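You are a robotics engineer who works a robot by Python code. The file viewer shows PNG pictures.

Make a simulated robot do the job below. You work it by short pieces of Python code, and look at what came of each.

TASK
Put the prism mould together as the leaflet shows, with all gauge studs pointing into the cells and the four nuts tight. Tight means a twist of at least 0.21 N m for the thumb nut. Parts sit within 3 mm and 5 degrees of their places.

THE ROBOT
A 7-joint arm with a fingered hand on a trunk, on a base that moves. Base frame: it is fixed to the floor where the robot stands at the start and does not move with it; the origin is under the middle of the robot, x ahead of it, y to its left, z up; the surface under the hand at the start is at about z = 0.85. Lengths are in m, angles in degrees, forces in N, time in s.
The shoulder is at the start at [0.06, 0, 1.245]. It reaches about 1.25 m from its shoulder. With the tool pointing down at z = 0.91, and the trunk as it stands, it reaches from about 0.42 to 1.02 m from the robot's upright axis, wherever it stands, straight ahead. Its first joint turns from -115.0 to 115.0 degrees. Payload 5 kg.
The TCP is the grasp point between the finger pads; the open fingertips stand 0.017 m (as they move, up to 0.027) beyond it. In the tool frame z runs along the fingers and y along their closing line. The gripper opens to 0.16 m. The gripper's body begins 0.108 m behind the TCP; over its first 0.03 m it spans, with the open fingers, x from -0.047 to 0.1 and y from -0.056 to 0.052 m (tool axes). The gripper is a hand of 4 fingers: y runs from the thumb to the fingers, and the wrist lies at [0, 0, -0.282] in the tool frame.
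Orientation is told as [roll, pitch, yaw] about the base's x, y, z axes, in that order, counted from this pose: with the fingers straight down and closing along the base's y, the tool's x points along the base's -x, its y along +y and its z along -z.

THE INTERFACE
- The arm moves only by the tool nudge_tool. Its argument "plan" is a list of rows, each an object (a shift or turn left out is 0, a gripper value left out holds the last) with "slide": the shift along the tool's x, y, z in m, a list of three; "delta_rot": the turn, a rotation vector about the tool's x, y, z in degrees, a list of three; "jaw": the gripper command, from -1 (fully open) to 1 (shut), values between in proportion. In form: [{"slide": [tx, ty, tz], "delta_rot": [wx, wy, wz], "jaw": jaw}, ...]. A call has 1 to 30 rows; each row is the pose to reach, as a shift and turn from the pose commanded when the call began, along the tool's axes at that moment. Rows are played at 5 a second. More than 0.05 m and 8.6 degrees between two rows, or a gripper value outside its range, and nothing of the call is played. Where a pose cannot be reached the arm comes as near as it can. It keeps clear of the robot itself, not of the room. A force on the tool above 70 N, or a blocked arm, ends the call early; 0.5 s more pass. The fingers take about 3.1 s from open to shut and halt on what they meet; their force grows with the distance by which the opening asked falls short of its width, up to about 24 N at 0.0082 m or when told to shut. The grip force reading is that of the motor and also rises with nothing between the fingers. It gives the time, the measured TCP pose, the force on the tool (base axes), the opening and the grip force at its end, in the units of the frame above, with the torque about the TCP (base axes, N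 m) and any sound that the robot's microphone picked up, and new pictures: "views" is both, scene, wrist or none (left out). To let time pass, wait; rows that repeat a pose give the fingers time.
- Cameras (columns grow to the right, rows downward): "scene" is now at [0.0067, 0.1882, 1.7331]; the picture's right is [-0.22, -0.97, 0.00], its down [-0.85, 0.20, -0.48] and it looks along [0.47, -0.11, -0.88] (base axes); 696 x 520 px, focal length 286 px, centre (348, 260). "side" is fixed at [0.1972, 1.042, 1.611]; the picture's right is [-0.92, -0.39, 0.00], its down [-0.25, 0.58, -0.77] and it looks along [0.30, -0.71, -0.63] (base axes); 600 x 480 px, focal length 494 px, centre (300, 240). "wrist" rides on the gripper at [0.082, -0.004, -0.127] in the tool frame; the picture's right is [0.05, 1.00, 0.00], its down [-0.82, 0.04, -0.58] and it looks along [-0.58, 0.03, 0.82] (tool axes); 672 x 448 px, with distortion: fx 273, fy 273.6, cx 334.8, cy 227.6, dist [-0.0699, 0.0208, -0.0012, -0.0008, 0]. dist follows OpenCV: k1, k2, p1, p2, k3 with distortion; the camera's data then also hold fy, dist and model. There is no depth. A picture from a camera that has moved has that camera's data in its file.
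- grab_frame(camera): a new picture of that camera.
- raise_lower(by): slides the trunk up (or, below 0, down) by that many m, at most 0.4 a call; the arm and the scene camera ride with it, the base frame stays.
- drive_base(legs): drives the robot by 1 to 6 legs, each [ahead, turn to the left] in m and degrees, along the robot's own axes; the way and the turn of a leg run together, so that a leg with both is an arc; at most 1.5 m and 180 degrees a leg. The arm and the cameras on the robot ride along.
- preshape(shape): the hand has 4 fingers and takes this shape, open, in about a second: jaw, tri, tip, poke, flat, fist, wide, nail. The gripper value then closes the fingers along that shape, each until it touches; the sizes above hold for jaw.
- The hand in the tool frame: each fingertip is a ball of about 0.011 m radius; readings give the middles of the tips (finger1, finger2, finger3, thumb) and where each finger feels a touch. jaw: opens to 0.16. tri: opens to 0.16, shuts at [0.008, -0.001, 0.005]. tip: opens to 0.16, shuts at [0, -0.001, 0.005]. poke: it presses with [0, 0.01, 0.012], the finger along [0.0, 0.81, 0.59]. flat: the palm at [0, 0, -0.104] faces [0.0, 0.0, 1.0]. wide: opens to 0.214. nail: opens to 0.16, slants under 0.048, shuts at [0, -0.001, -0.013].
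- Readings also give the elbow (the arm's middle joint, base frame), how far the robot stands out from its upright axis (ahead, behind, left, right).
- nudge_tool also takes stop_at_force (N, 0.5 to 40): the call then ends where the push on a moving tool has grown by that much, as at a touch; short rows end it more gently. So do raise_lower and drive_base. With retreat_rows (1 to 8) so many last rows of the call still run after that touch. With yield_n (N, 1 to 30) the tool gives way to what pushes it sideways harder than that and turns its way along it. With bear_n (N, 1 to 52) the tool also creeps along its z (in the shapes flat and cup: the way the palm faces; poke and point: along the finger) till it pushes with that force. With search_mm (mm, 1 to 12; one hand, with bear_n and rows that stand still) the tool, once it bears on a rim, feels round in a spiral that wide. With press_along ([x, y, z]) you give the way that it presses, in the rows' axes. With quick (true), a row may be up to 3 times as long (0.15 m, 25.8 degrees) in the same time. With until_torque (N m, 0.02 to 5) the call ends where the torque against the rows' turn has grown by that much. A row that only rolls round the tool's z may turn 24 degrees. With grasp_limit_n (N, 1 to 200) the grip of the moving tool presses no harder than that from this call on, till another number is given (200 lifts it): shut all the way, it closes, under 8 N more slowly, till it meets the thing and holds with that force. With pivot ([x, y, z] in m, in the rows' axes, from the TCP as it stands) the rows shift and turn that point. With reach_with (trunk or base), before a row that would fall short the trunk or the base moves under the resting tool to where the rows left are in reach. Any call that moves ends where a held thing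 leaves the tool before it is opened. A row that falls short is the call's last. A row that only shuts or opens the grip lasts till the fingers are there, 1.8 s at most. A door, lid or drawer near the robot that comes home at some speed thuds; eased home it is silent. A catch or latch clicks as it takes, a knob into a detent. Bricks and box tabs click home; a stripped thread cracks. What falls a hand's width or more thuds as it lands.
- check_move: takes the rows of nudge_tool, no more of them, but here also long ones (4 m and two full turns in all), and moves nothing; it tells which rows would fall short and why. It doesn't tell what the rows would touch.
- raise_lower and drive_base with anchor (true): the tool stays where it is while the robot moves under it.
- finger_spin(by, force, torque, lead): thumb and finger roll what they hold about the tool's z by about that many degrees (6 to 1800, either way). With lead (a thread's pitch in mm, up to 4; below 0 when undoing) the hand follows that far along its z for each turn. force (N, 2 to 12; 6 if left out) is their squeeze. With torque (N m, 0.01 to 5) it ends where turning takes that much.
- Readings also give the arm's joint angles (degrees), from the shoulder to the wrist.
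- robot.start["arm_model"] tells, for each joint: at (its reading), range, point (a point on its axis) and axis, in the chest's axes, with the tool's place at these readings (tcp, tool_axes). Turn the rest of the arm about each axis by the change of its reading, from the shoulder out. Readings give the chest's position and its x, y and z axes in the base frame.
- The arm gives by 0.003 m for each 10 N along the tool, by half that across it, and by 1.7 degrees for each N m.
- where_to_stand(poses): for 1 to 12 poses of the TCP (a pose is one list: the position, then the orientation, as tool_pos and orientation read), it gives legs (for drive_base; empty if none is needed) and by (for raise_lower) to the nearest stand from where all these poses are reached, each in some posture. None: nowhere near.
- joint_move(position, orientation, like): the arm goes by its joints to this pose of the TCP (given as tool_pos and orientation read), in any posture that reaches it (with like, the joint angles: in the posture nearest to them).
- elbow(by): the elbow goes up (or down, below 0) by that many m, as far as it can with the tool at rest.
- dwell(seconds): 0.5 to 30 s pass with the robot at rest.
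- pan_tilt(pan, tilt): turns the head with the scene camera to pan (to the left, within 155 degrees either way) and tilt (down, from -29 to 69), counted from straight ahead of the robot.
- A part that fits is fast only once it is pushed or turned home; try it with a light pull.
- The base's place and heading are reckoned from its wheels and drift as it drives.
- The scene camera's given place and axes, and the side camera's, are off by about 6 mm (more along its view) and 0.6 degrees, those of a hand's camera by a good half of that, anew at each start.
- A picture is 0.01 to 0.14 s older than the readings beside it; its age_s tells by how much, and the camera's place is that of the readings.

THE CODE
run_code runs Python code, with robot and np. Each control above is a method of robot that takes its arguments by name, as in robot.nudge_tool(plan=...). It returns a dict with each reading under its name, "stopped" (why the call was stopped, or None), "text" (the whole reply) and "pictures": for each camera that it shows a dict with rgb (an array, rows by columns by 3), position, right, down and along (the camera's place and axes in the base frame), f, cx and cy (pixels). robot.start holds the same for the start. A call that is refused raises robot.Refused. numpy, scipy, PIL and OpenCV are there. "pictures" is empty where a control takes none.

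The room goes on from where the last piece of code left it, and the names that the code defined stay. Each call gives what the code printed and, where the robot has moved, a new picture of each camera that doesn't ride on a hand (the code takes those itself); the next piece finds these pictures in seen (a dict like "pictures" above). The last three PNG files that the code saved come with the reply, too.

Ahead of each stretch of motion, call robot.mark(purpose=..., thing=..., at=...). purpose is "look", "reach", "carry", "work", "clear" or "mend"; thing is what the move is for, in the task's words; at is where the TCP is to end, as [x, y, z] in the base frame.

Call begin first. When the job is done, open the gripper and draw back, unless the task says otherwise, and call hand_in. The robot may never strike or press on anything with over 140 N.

Request:
begin()

```text
The code runs in /workdir/runs/start0.
clock: 0.0
tool_pos: [0.6972, 0.2397, 1.0761]
orientation: [-0.1, 0.0, 0.1]
wrist_force: [-0.4, 0.2, -0.6]
moment: [-0.02, 0.0, -0.01]
opening: 0.16
gripper_force: 0.0
shape: jaw
fingertips: [[0.0301, 0.0892, 0.0061], [0.0001, 0.0891, 0.0071], [-0.0299, 0.09, 0.0078], [0.0, -0.0923, 0.0036]]
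joint angles: [1.9, 37.2, 31.0, 99.1, -23.9, 50.5, -50.5]
elbow: [0.3916, 0.0116, 1.619]
trunk travel left (down, up): [-0.6, 0.39]
robot x, y, heading: [0.0, 0.0053, 0.0]
stands out: [0.765, 0.31, 0.35, 0.35]
chest position: [0.0008, 0.0004, 1.244]
chest axes: [[1.0, 0.0, -0.0001], [0.0, 1.0, -0.0001], [0.0001, 0.0001, 1.0]]
head pan, tilt: [-12.9, 61.1]
at 0 s; pictures: scene, side
```

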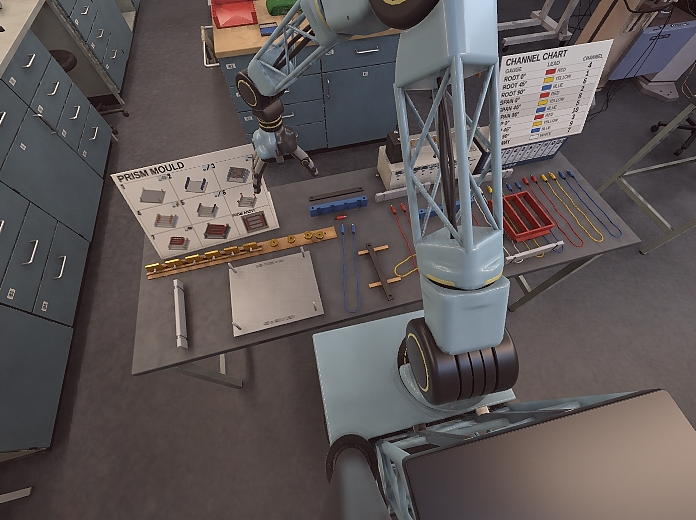

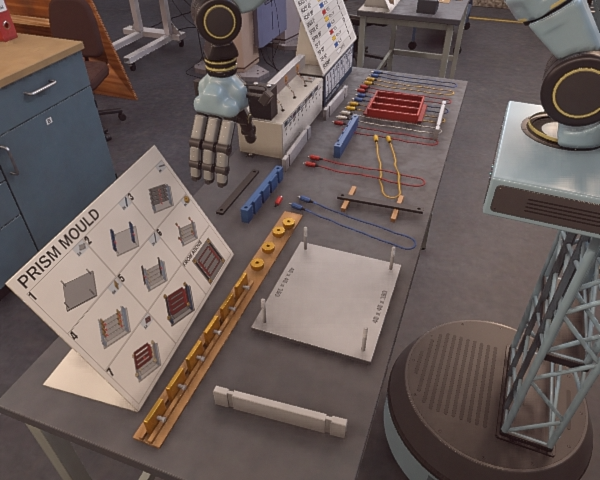

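```python
import numpy as np, cv2, json
from PIL import Image
print(robot.start.keys())
print(robot.start['arm_model'])
P={}
for c in ['scene','side','wrist']:
    r=robot.grab_frame(camera=c)
    p=r['pictures'][c]
    P[c]=p
    print(c,{k:v for k,v in p.items() if k!='rgb'})
def save(p,name,box=None,s=2):
    a=p['rgb'] if isinstance(p,dict) else p
    if box: a=a[box[1]:box[3],box[0]:box[2]]
    a=cv2.resize(a,None,fx=s,fy=s,interpolation=cv2.INTER_CUBIC)
    Image.fromarray(a).save(name)
save(P['scene'],'a.png',(100,130,420,380),4)
save(P['side'],'b.png',None,2)
save(P['wrist'],'c.png',None,2)
```

```text
dict_keys(['stopped', 'text', 'clock', 'tool_pos', 'orientation', 'wrist_force', 'moment', 'opening', 'gripper_force', 'shape', 'fingertips', 'joint angles', 'elbow', 'trunk travel left (down, up)', 'robot x, y, heading', 'stands out', 'chest position', 'chest axes', 'head pan, tilt', 'pictures', 'arm_model'])
{'at': [1.86, 37.19, 31.05, 99.05, -23.86, 50.45, -50.51], 'range': [[-112.0, 112.0], [-18.0, 155.0], [-147.0, 147.0], [2.0, 147.0], [-164.0, 164.0], [-115.0, 115.0], [-172.0, 172.0]], 'point': [[0.0599, -0.0002, -0.0999], [0.0599, -0.0002, 0.0001], [0.1503, -0.0031, 0.1194], [0.3916, 0.0113, 0.3754], [0.5099, 0.0861, 0.3121], [0.6964, 0.2397, 0.1126], [0.6964, 0.2397, 0.0426]], 'axis': [[0.0001, 0.0001, -1.0], [0.0325, 0.9995, 0.0001], [0.604, -0.0198, 0.7967], [-0.3829, 0.8696, 0.3118], [0.5953, 0.4903, -0.6366], [-0.6359, 0.7718, -0.0002], [0.0003, 0.0, -1.0]], 'slides': [False, False, False, False, False, False, False], 'tcp': [0.6965, 0.2397, -0.1691], 'tool_axes': [[-1.0, 0.0, -0.0003], [0.0, 1.0, 0.0], [0.0003, 0.0, -1.0]]}
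scene {'position': array([0.0067, 0.1882, 1.7331]), 'right': array([-2.232e-01, -9.748e-01,  2.000e-04]), 'down': array([-0.8532,  0.1953, -0.4836]), 'along': array([ 0.4713, -0.1081, -0.8753]), 'f': 286.0, 'cx': 348.0, 'cy': 260.0, 'age_s': 0.072}
side {'position': array([0.1972, 1.042 , 1.611 ]), 'right': array([-0.9222, -0.3868,  0.    ]), 'down': array([-0.2453,  0.5848, -0.7733]), 'along': array([ 0.2991, -0.7131, -0.6341]), 'f': 494.0, 'cx': 300.0, 'cy': 240.0, 'age_s': 0.069}
wrist {'position': array([0.6149, 0.2346, 1.2022]), 'right': array([-5.250e-02,  9.987e-01, -2.000e-04]), 'down': array([0.8155, 0.043 , 0.5772]), 'along': array([ 0.5764,  0.0301, -0.8166]), 'f': 273.0, 'cx': 334.8, 'cy': 227.6, 'fy': 273.6, 'dist': array([-0.0699,  0.0208, -0.0012, -0.0008,  0.    ]), 'model': 'radial', 'age_s': 0.075}
at 0 s; pictures: a.png, b.png, c.png
```

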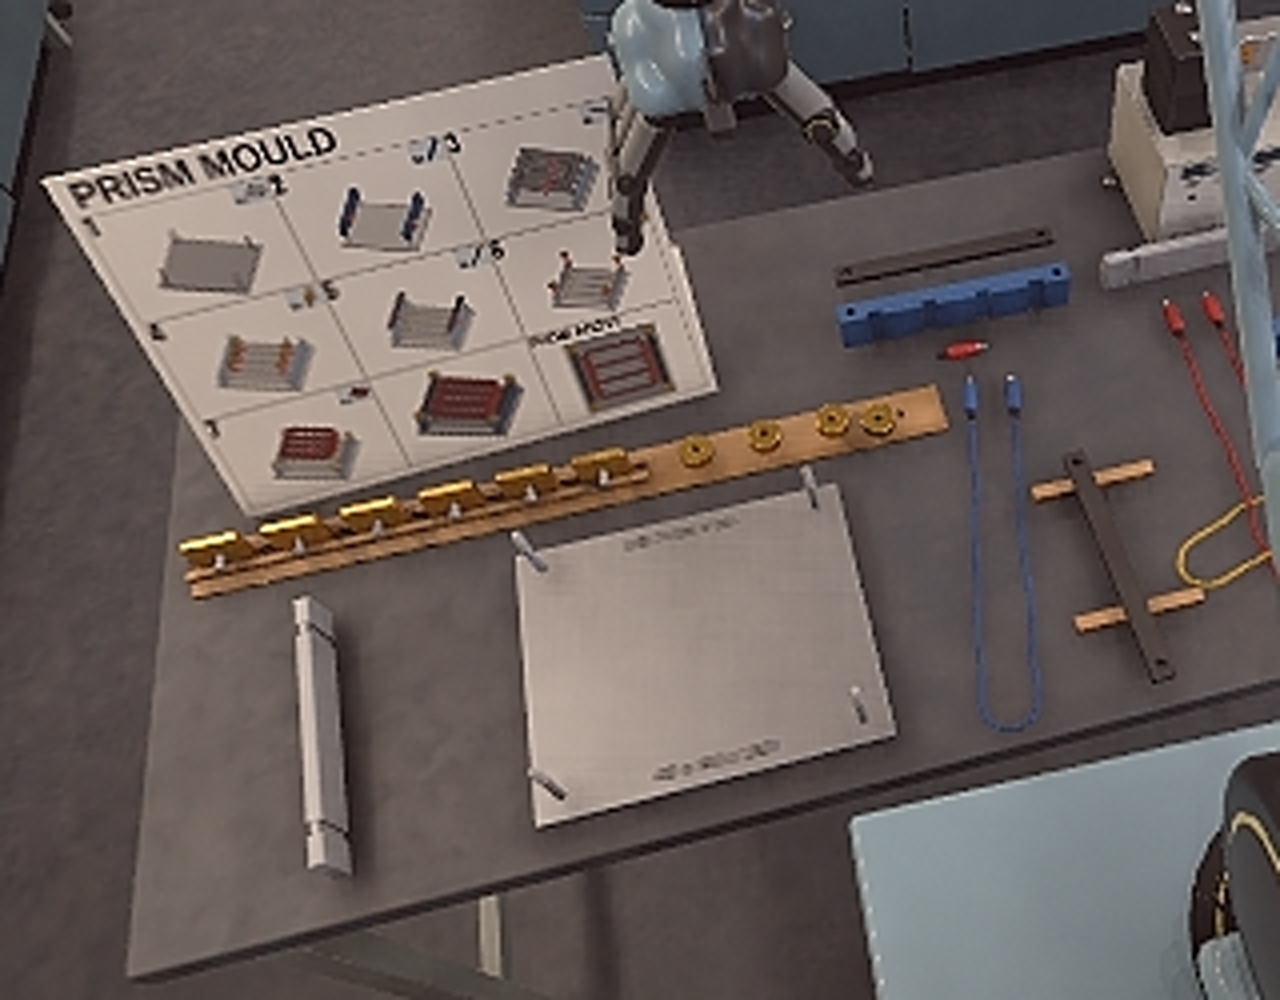

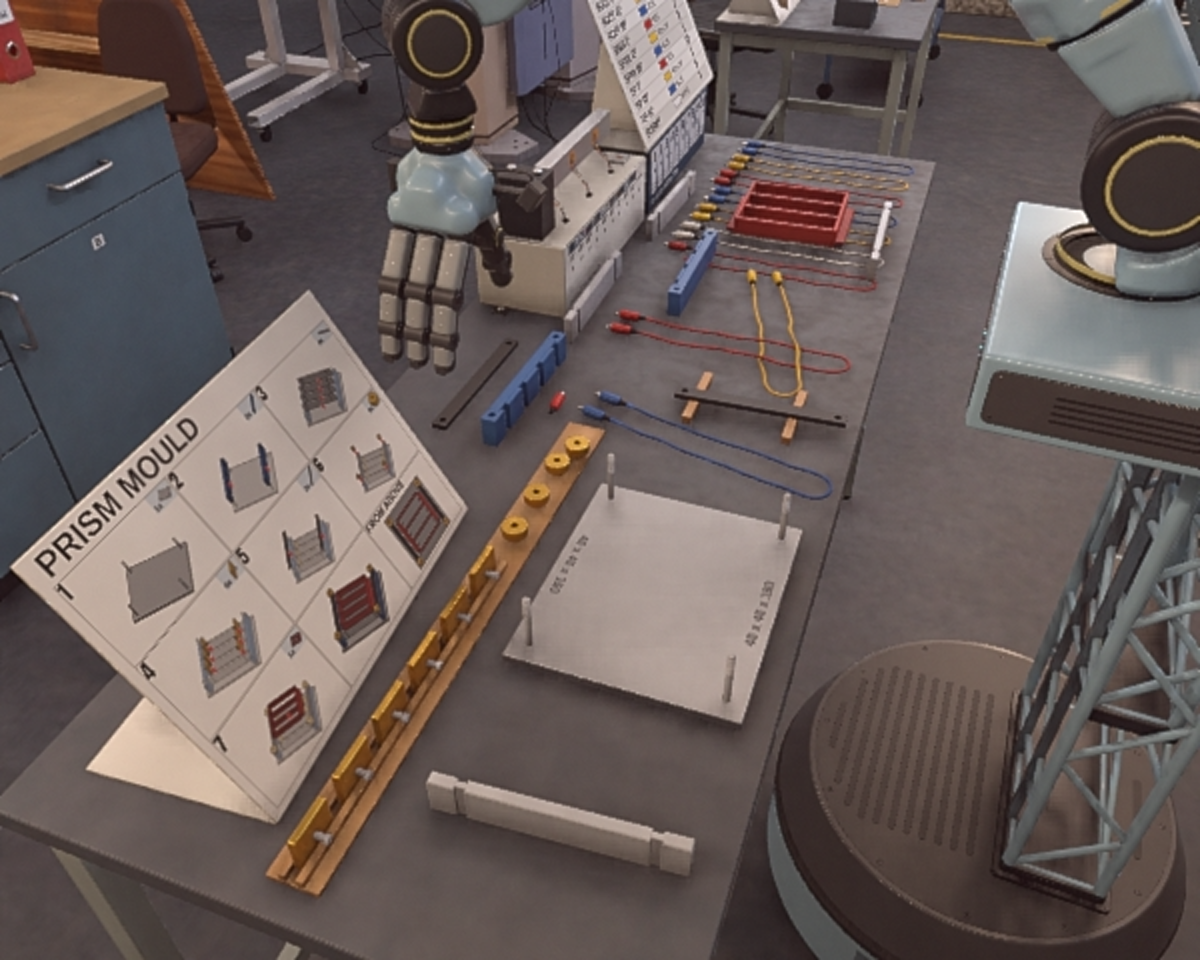

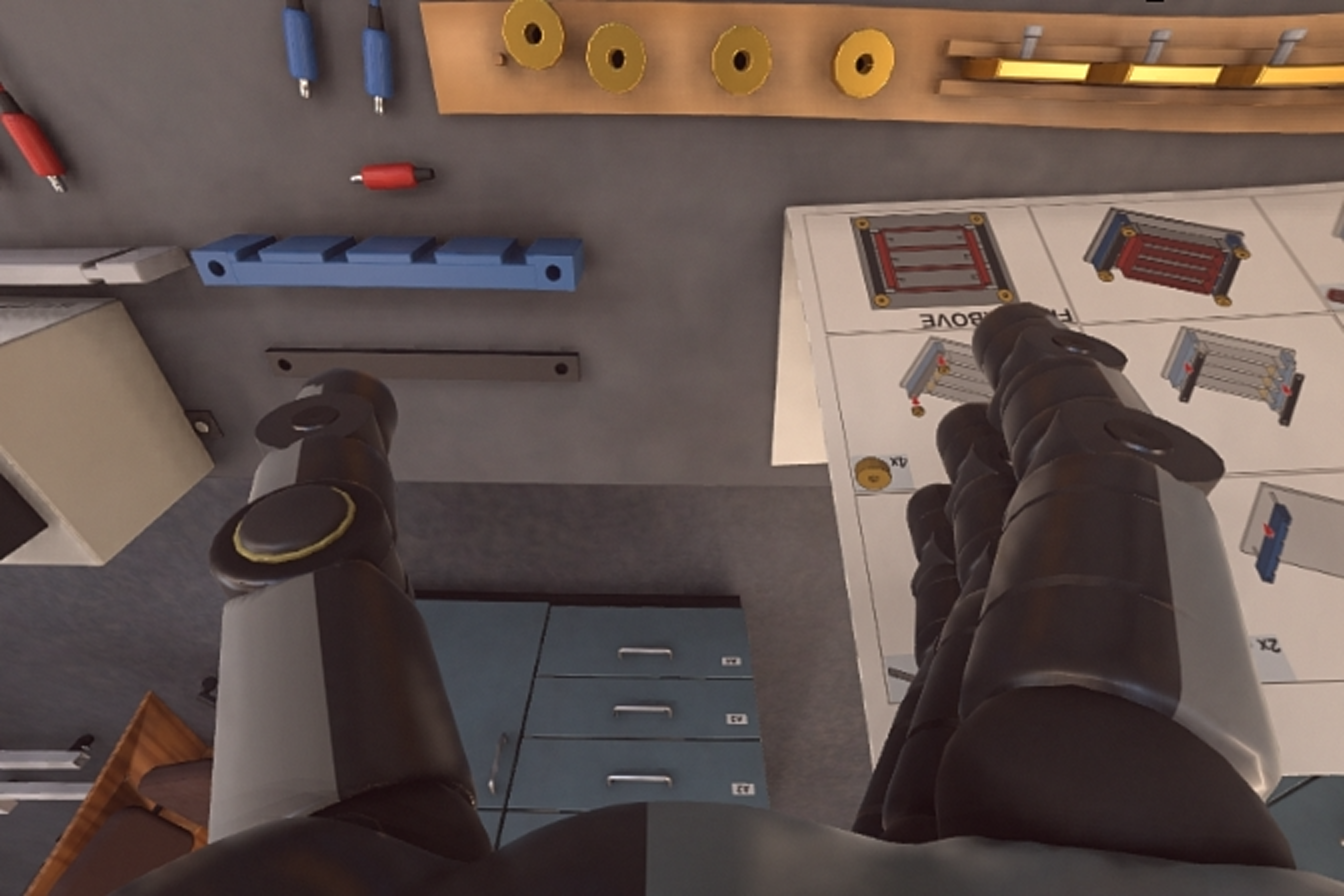

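```python
def avg(c,n=8):
    acc=None
    for i in range(n):
        p=robot.grab_frame(camera=c)['pictures'][c]
        acc=p['rgb'].astype(float) if acc is None else acc+p['rgb']
    p=dict(p); p['rgb']=np.clip(acc/n+.5,0,255).astype(np.uint8)
    return p
for c in P: P[c]=avg(c)
P0=dict(P)
save(P['side'],'a.png',(0,140,240,420),5)
save(P['side'],'b.png',(260,50,480,230),6)
save(P['scene'],'c.png',(360,130,640,320),5)
print(robot.dwell.__doc__ if hasattr(robot.dwell,'__doc__') else '')
```

```text
None
at 0 s; pictures: a.png, b.png, c.png
```

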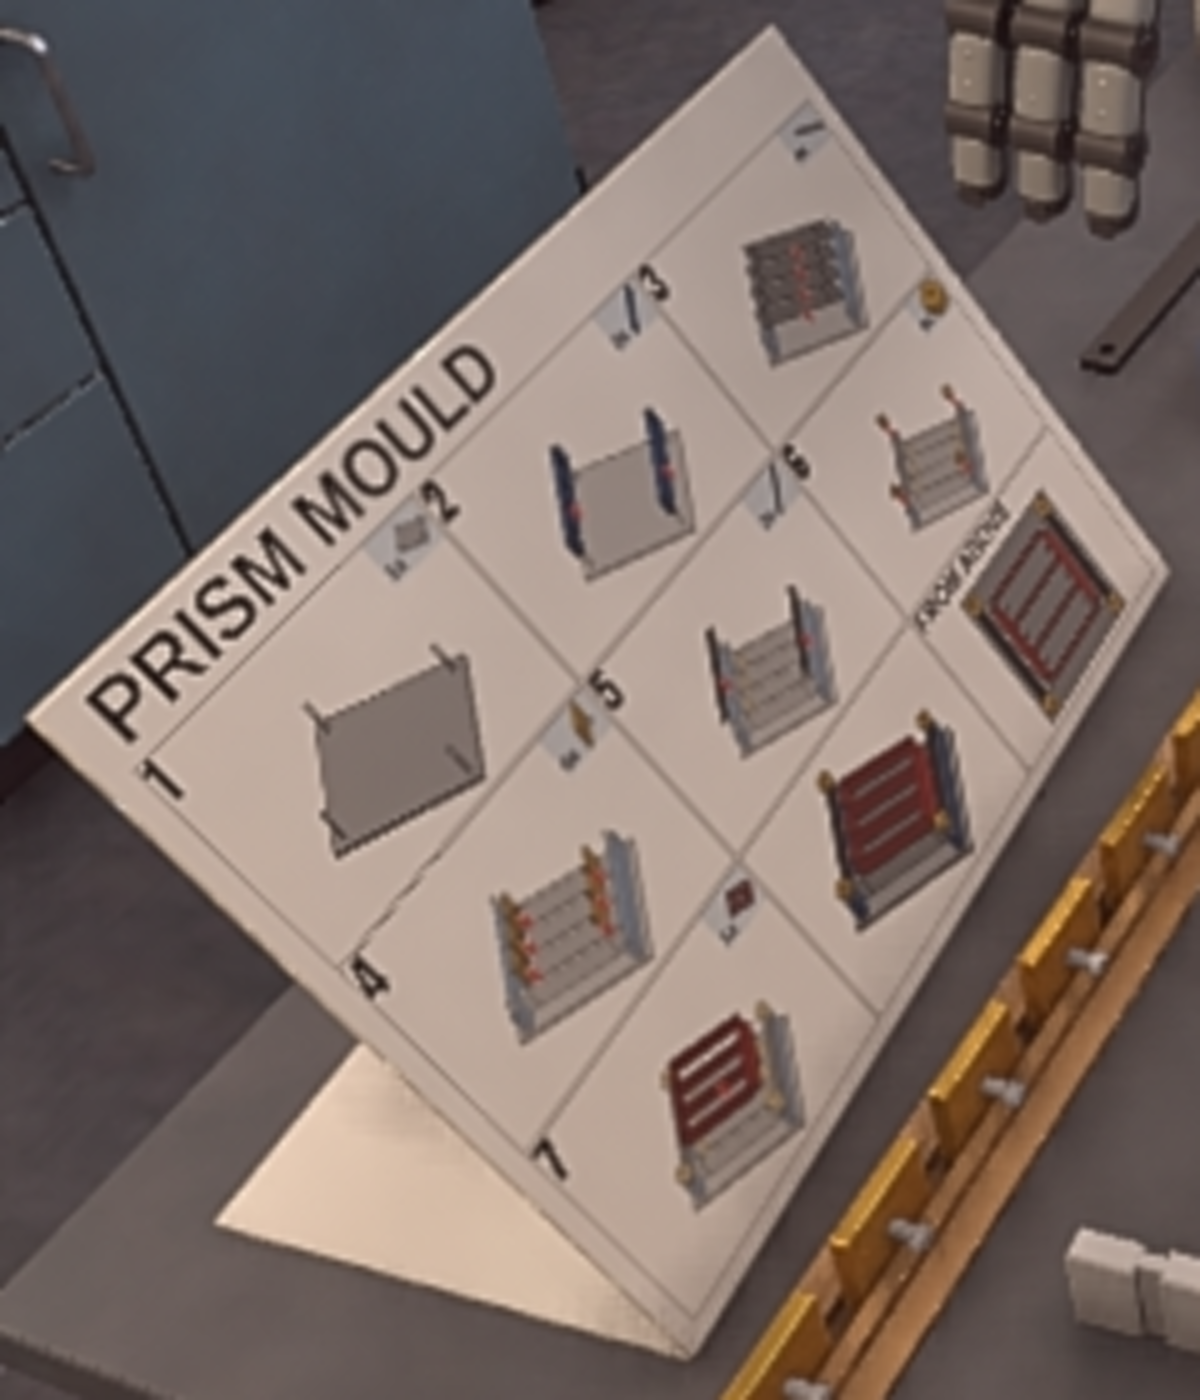

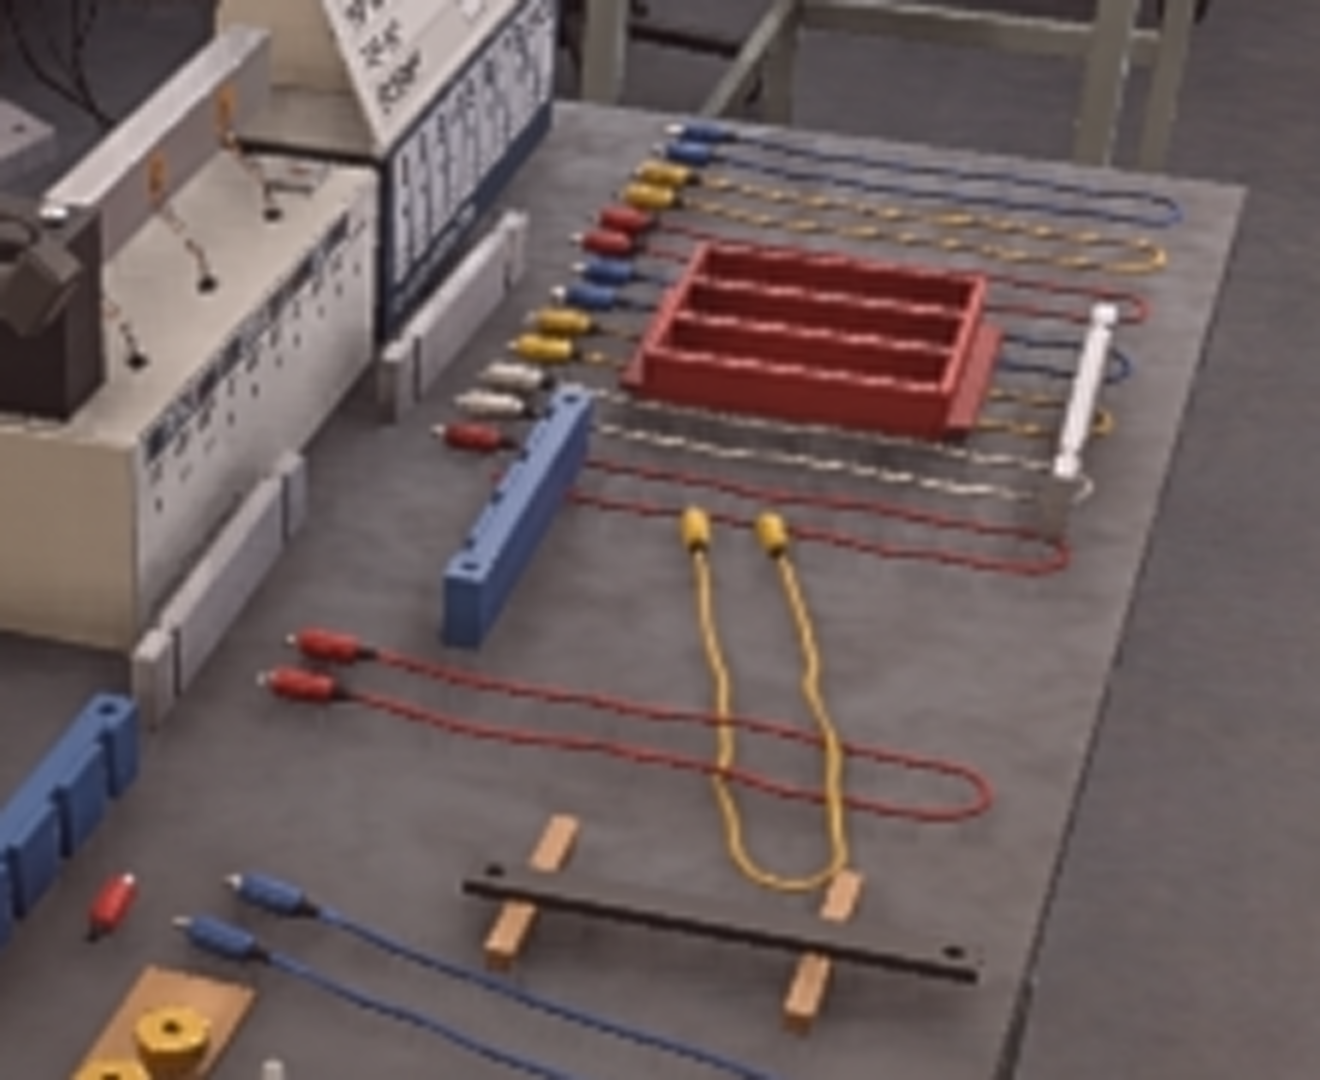

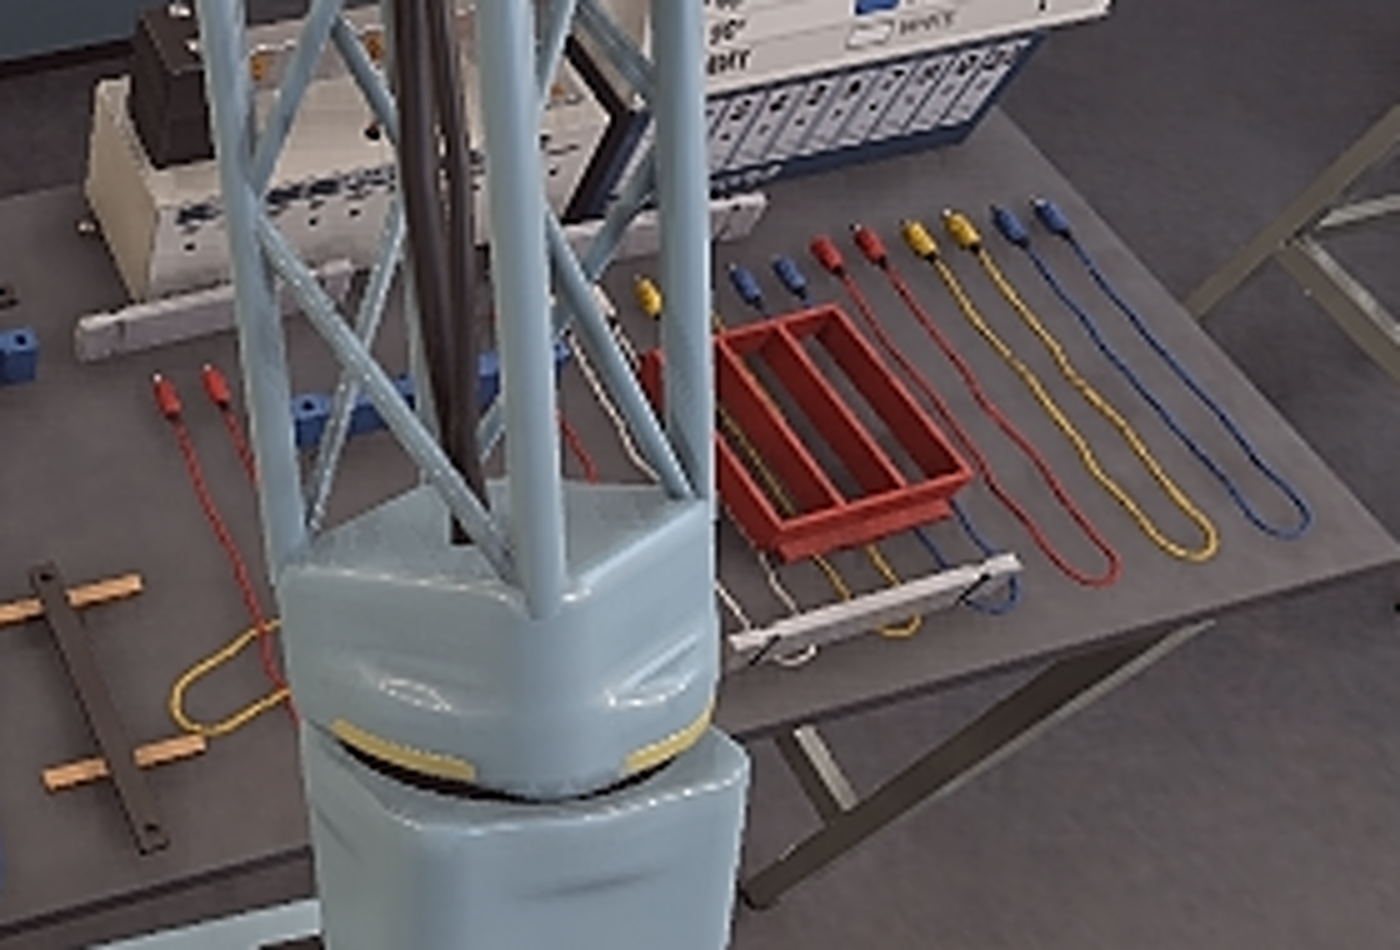

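```python
from scipy.spatial.transform import Rotation as Rot
def camR(p): return np.array([p['right'],p['down'],p['along']],float)
def Kd(p):
    K=np.array([[p['f'],0,p['cx']],[0,p.get('fy',p['f']),p['cy']],[0,0,1.]])
    return K,np.array(p.get('dist',np.zeros(5)),float)
def proj(p,X):
    X=np.asarray(X,float); sh=X.shape
    c=(X.reshape(-1,3)-p['position'])@camR(p).T
    K,d=Kd(p)
    z=np.where(c[:,2]>1e-4,c[:,2],np.nan)
    x=c[:,0]/z;y=c[:,1]/z;r2=x*x+y*y
    rad=1+d[0]*r2+d[1]*r2**2+d[4]*r2**3
    xd=x*rad+2*d[2]*x*y+d[3]*(r2+2*x*x); yd=y*rad+d[2]*(r2+2*y*y)+2*d[3]*x*y
    return np.stack([K[0,0]*xd+K[0,2],K[1,1]*yd+K[1,2]],-1).reshape(sh[:-1]+(2,))
def ray(p,uv):
    K,d=Kd(p)
    n=cv2.undistortPointsIter(np.array(uv,float).reshape(-1,1,2),K,d,None,None,(3,50,1e-9)).reshape(-1,2)
    v=np.c_[n,np.ones(len(n))]@camR(p)
    v/=np.linalg.norm(v,axis=1)[:,None]
    return v[0] if np.ndim(uv)==1 else v
def onz(p,uv,z):
    v=ray(p,uv); o=p['position']
    t=(z-o[2])/v[...,2]
    return o+v*t[...,None] if np.ndim(t) else o+v*t
def tri(obs):
    A=np.zeros((3,3));b=np.zeros(3)
    for p,uv in obs:
        v=ray(p,uv);M=np.eye(3)-np.outer(v,v);A+=M;b+=M@p['position']
    X=np.linalg.solve(A,b)
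    return X,[np.round(proj(p,X)-np.array(uv),1) for p,uv in obs]
def planeview(p,O,U,V,w,h,res):
    i,j=np.meshgrid(np.arange(int(w/res)),np.arange(int(h/res)))
    X=np.array(O)+i[...,None]*res*np.array(U)+j[...,None]*res*np.array(V)
    uv=np.nan_to_num(proj(p,X),nan=-10).astype(np.float32)
    return cv2.remap(p['rgb'],uv[...,0],uv[...,1],cv2.INTER_CUBIC)
def top(p,x0,x1,y0,y1,z,res=0.001,grid=0.05):
    # picture: up = +x, left = +y
    im=planeview(p,[x1,y1,z],[0,-1,0],[-1,0,0],y1-y0,x1-x0,res).copy()
    if grid:
        ov=im.copy()
        for x in np.arange(np.ceil(x0/grid)*grid,x1,grid):
            r=int(round((x1-x)/res)); cv2.line(ov,(0,r),(im.shape[1],r),(0,255,0),1); cv2.putText(im,'%.2f'%x,(2,r-2),0,0.4,(0,255,255),1); cv2.putText(ov,'%.2f'%x,(2,r-2),0,0.4,(0,255,255),1)
        for y in np.arange(np.ceil(y0/grid)*grid,y1,grid):
            c=int(round((y1-y)/res)); cv2.line(ov,(c,0),(c,im.shape[0]),(0,255,0),1); cv2.putText(im,'%.2f'%y,(c+2,12),0,0.4,(0,255,255),1); cv2.putText(ov,'%.2f'%y,(c+2,12),0,0.4,(0,255,255),1)
        im=cv2.addWeighted(im,.75,ov,.25,0)
    return im
def wr(im,name): Image.fromarray(im).save(name)
wr(top(P['scene'],0.3,0.95,-0.8,0.75,0.85),'a.png')
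wr(top(P['side'],0.3,0.95,-0.8,0.75,0.85),'b.png')
# leaflet corners
for a,b in [((110.5,174.5),(5,283)),((162,259),(138,411)),((279,227),(233,254))]:
    print(tri([(P['scene'],a),(P['side'],b)]))
```

```text
(array([0.78436168, 0.73588821, 1.11175269]), [array([-0.3, -0.5]), array([0.8, 0.8])])
(array([0.63242685, 0.7185327 , 0.85085762]), [array([-0., -0.]), array([0.1, 0.1])])
(array([0.67675596, 0.3002464 , 0.85460241]), [array([-0. , -0.3]), array([0.4, 0.4])])
at 0 s; pictures: a.png, b.png
```

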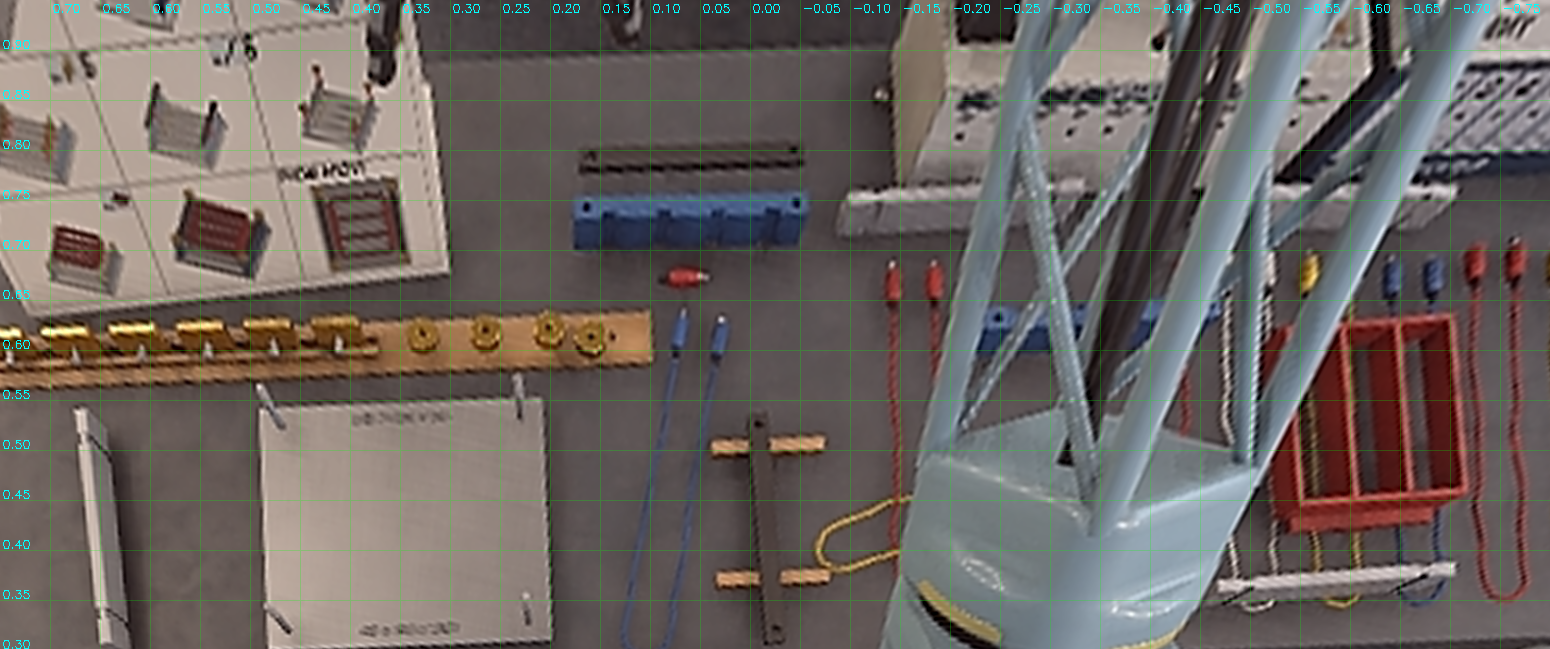

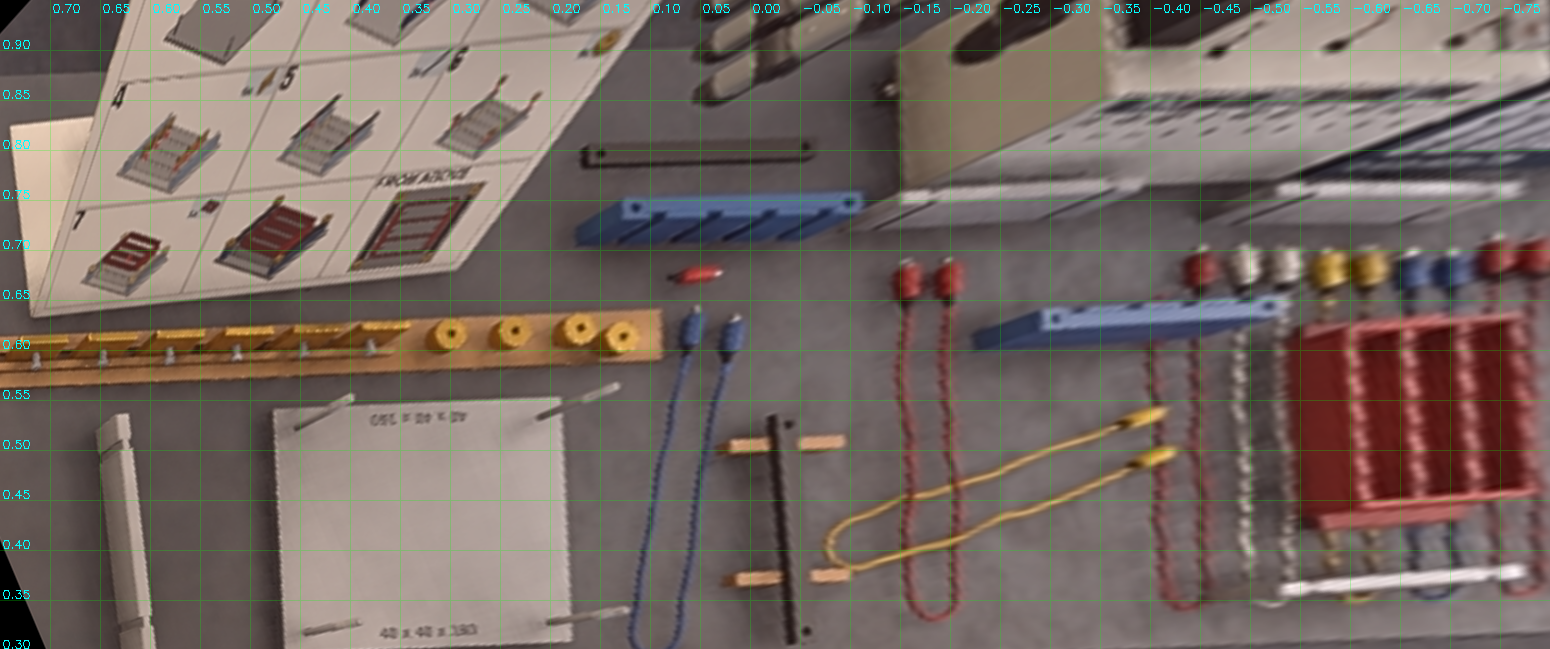

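```python
TL=np.array([0.7844,0.7359,1.1118]);BL=np.array([0.6324,0.7185,0.851]);BR=np.array([0.6768,0.3002,0.851])
U=(BR-BL)/np.linalg.norm(BR-BL);V=(BL-TL)/np.linalg.norm(BL-TL)
LEAF=(TL,U,V)
for c,n in zip(P,'abc'):
    wr(planeview(P[c],TL,U,V,0.43,0.31,0.0003),n+'.png')
```

```text
at 0 s; pictures: a.png, b.png, c.png
```

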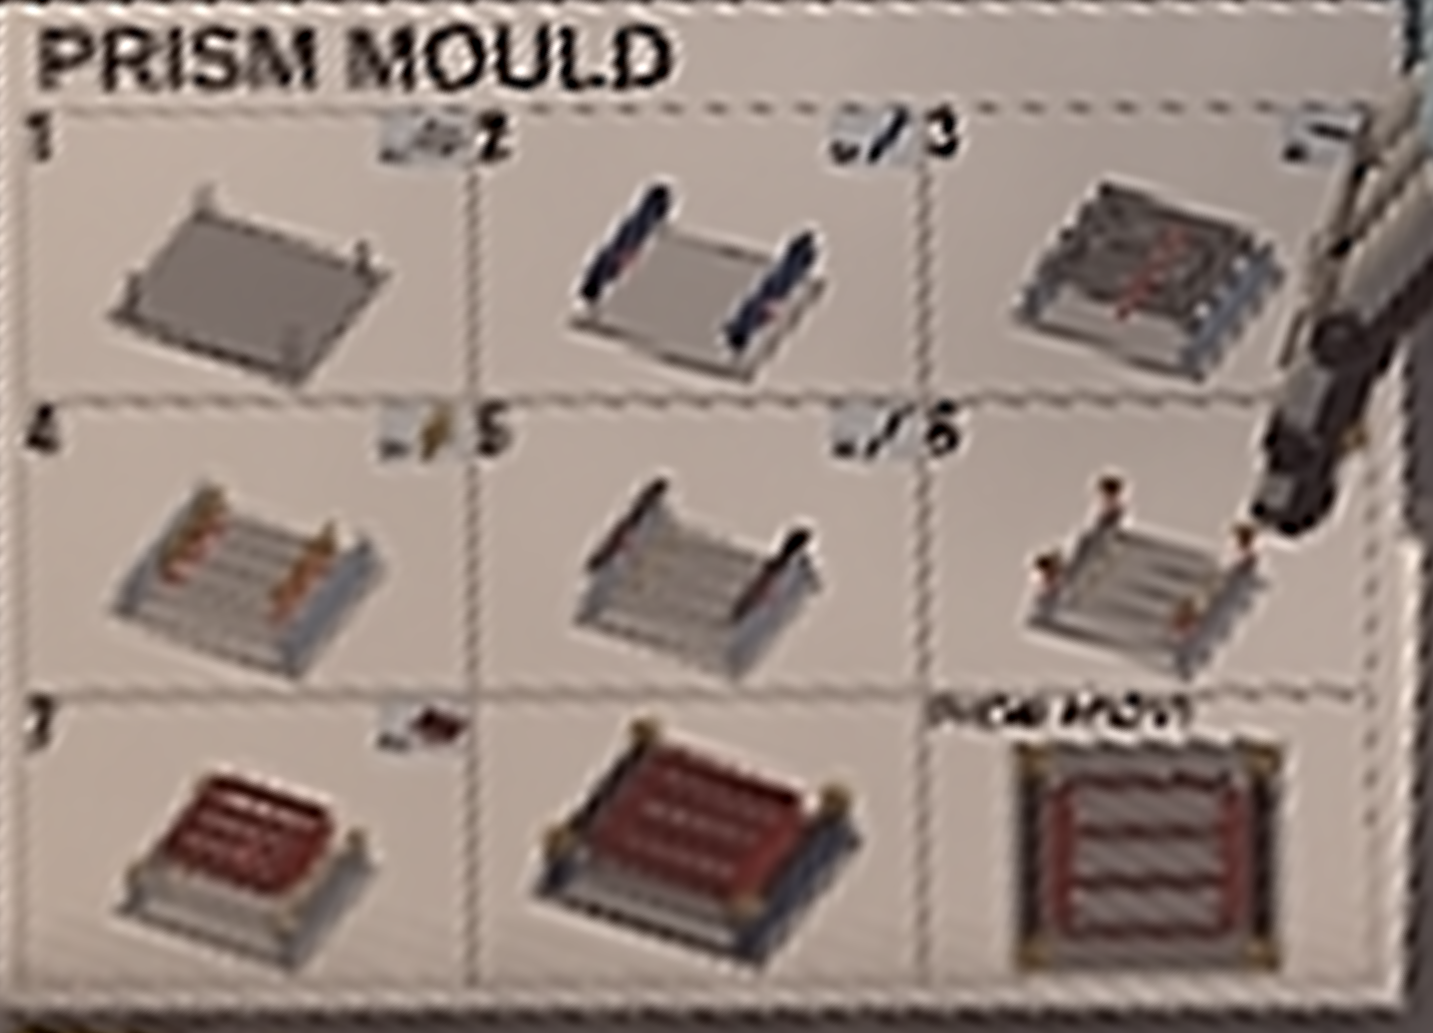

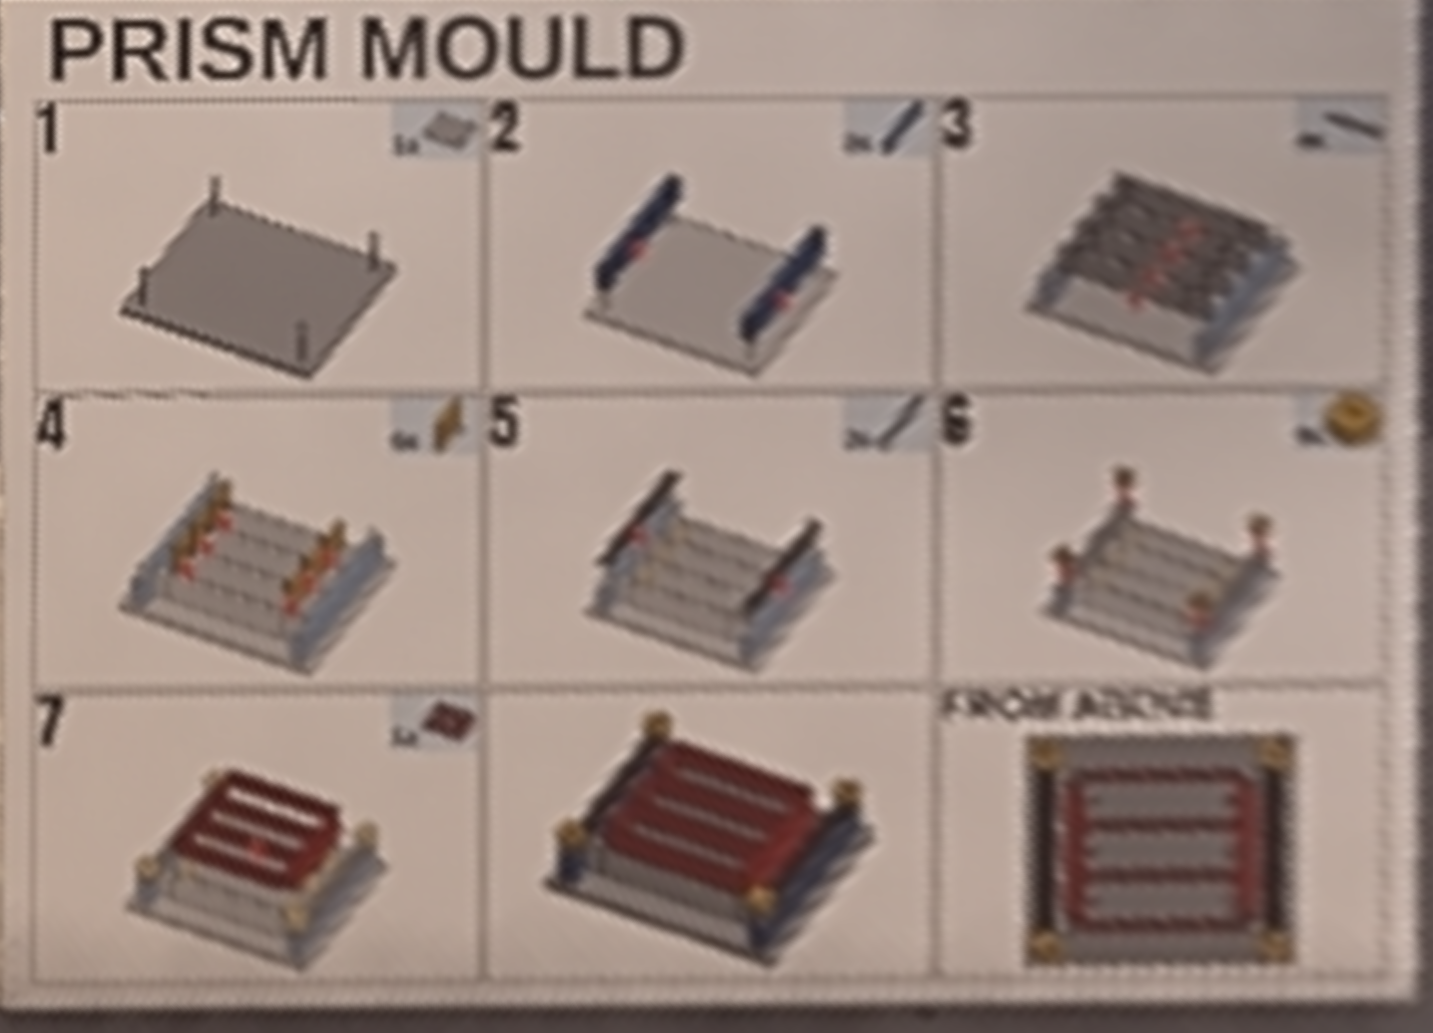

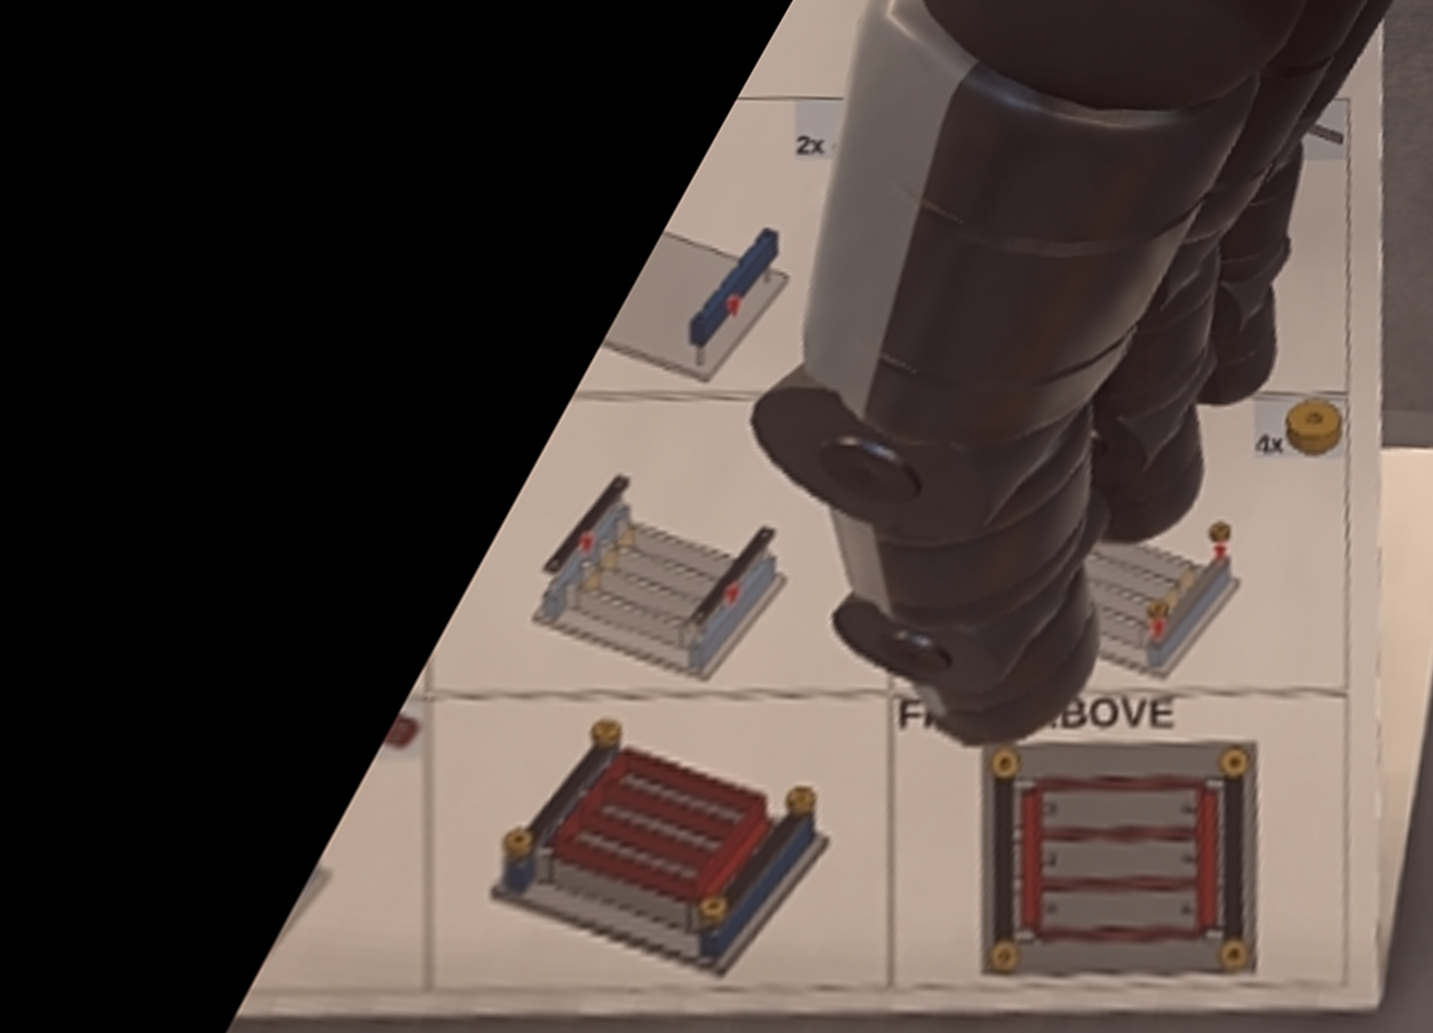

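```python
R0=np.diag([-1.,1,-1])
def Rof(o): return Rot.from_euler('xyz',o,degrees=True).as_matrix()@R0
def oof(R): return Rot.from_matrix(R@R0.T).as_euler('xyz',degrees=True)
def Ry_(yaw,roll=0,pitch=0): return Rof([roll,pitch,yaw])
ST=dict(robot.start)
def cur(): return np.array(ST['tool_pos'],float),Rof(ST['orientation'])
def torow(p,R,base=None,jaw=None):
    p0,Rc=base if base else cur()
    r={'slide':[float(v) for v in Rc.T@(np.array(p)-p0)],'delta_rot':[float(v) for v in Rot.from_matrix(Rc.T@R).as_rotvec(degrees=True)]}
    if jaw is not None: r['jaw']=float(jaw)
    return r
poses=[[0.325,0.222,0.92,0,0,0],[0.317,0.459,0.92,0,0,0],[0.35,0.345,0.88,0,0,-90],[0.37,0.26,0.89,0,0,0],[0.6,0.73,0.89,0,0,-90],[0.73,-0.57,0.88,0,0,-90],[0.36,-0.56,0.88,0,0,-90],[0.42,-0.015,0.865,0,0,0],[0.79,0.06,0.86,0,0,-90],[0.42,0.225,0.88,0,0,0]]
print(robot.where_to_stand(poses=poses)['text'])
for q in poses:
    r=robot.check_move(plan=[torow(np.array(q[:3])+[0,0,0.12],Rof(q[3:])),torow(q[:3],Rof(q[3:]))])
    print(q,r['text'])
```

```text
legs: [[0.075, 0.0]]
by: 0.2
[0.325, 0.222, 0.92, 0, 0, 0] would fall short: row 1, 2 (row 1: joint 4 at its end (1 is at the shoulder); short by 0.007 m and 0.0 degrees; the last pose is in reach with the trunk moved by 0.05 m; with reach_with the robot looks for a place from which the rows are in reach)
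fingertips at the last pose, as now bent (base frame): [[0.295, 0.313, 0.913], [0.325, 0.313, 0.913], [0.355, 0.313, 0.913], [0.324, 0.131, 0.915]]
[0.317, 0.459, 0.92, 0, 0, 0] every row is in reach
fingertips at the last pose, as now bent (base frame): [[0.287, 0.55, 0.913], [0.317, 0.55, 0.913], [0.347, 0.55, 0.913], [0.317, 0.368, 0.916]]
[0.35, 0.345, 0.88, 0, 0, -90] every row is in reach
fingertips at the last pose, as now bent (base frame): [[0.44, 0.376, 0.873], [0.44, 0.346, 0.873], [0.44, 0.316, 0.873], [0.258, 0.346, 0.876]]
[0.37, 0.26, 0.89, 0, 0, 0] every row is in reach
fingertips at the last pose, as now bent (base frame): [[0.34, 0.351, 0.883], [0.37, 0.351, 0.883], [0.4, 0.351, 0.883], [0.369, 0.169, 0.885]]
[0.6, 0.73, 0.89, 0, 0, -90] every row is in reach
fingertips at the last pose, as now bent (base frame): [[0.69, 0.761, 0.883], [0.69, 0.731, 0.883], [0.69, 0.701, 0.883], [0.508, 0.731, 0.886]]
[0.73, -0.57, 0.88, 0, 0, -90] every row is in reach
fingertips at the last pose, as now bent (base frame): [[0.818, -0.54, 0.871], [0.818, -0.57, 0.871], [0.818, -0.6, 0.871], [0.636, -0.569, 0.874]]
[0.36, -0.56, 0.88, 0, 0, -90] every row is in reach
fingertips at the last pose, as now bent (base frame): [[0.448, -0.529, 0.871], [0.448, -0.559, 0.871], [0.448, -0.589, 0.871], [0.266, -0.559, 0.874]]
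[0.42, -0.015, 0.865, 0, 0, 0] every row is in reach
fingertips at the last pose, as now bent (base frame): [[0.389, 0.076, 0.857], [0.419, 0.076, 0.857], [0.449, 0.076, 0.857], [0.419, -0.106, 0.86]]
[0.79, 0.06, 0.86, 0, 0, -90] every row is in reach
fingertips at the last pose, as now bent (base frame): [[0.879, 0.09, 0.852], [0.879, 0.06, 0.852], [0.879, 0.03, 0.852], [0.697, 0.061, 0.855]]
[0.42, 0.225, 0.88, 0, 0, 0] every row is in reach
fingertips at the last pose, as now bent (base frame): [[0.39, 0.316, 0.873], [0.42, 0.316, 0.873], [0.45, 0.316, 0.873], [0.419, 0.134, 0.875]]
at 0 s; pictures: scene, side
```

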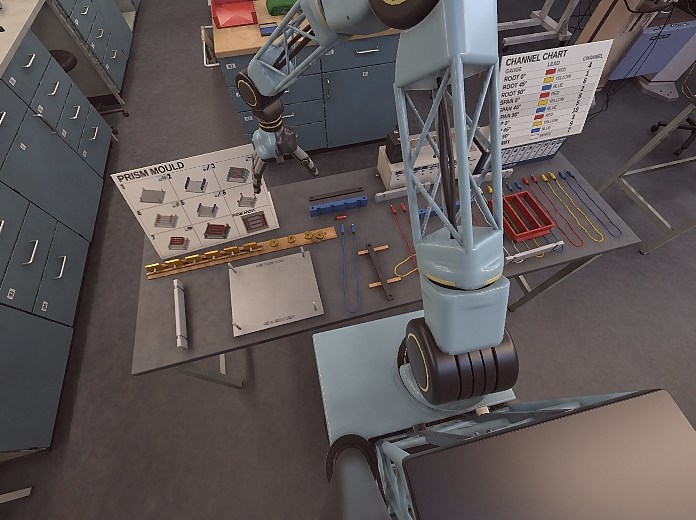

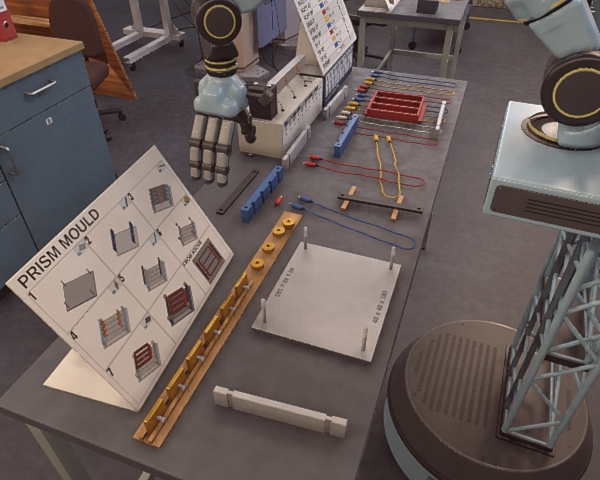

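```python
def crop(p,box,s,grid=10,marks=None,gain=1.0):
    a=p['rgb'] if isinstance(p,dict) else p
    x0,y0,x1,y1=[int(v) for v in box]
    M=np.array([[s,0,-(x0-0.5)*s-0.5],[0,s,-(y0-0.5)*s-0.5]],float)
    im=cv2.warpAffine(a,M,(int((x1-x0)*s),int((y1-y0)*s)),flags=cv2.INTER_CUBIC)
    if gain!=1: im=np.clip(255*(im/255.)**(1/gain),0,255).astype(np.uint8)
    if grid:
        for x in range((x0//grid+1)*grid,x1,grid):
            c=int(round(M[0,0]*x+M[0,2])); cv2.line(im,(c,0),(c,8),(0,255,255),1); cv2.putText(im,str(x),(c-12,20),0,0.35,(0,255,255),1)
        for y in range((y0//grid+1)*grid,y1,grid):
            c=int(round(M[1,1]*y+M[1,2])); cv2.line(im,(0,c),(8,c),(0,255,255),1); cv2.putText(im,str(y),(10,c+4),0,0.35,(0,255,255),1)
    if marks:
        for pl,col in marks:
            uv=proj(p,np.array(pl,float).reshape(-1,3)); uv=uv[np.isfinite(uv).all(1)]
            q=np.round((uv*s+M[:,2])*16).clip(-1e6,1e6).astype(np.int32)
            if len(q)==1: cv2.circle(im,tuple(int(v) for v in q[0]),32,col,-1,cv2.LINE_AA,4)
            elif len(q)>1: cv2.polylines(im,[q],False,col,1,cv2.LINE_AA,4)
    return im
def unc(box,s,*pts): return [((x+0.5)/s+box[0]-0.5,(y+0.5)/s+box[1]-0.5) for x,y in pts]
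wr(crop(P['wrist'],(80,100,310,200),6),'a.png')
wr(crop(P['side'],(200,150,420,370),6),'b.png')
wr(crop(P['scene'],(220,180,380,345),8),'c.png')
```

```text
at 0 s; pictures: a.png, b.png, c.png
```

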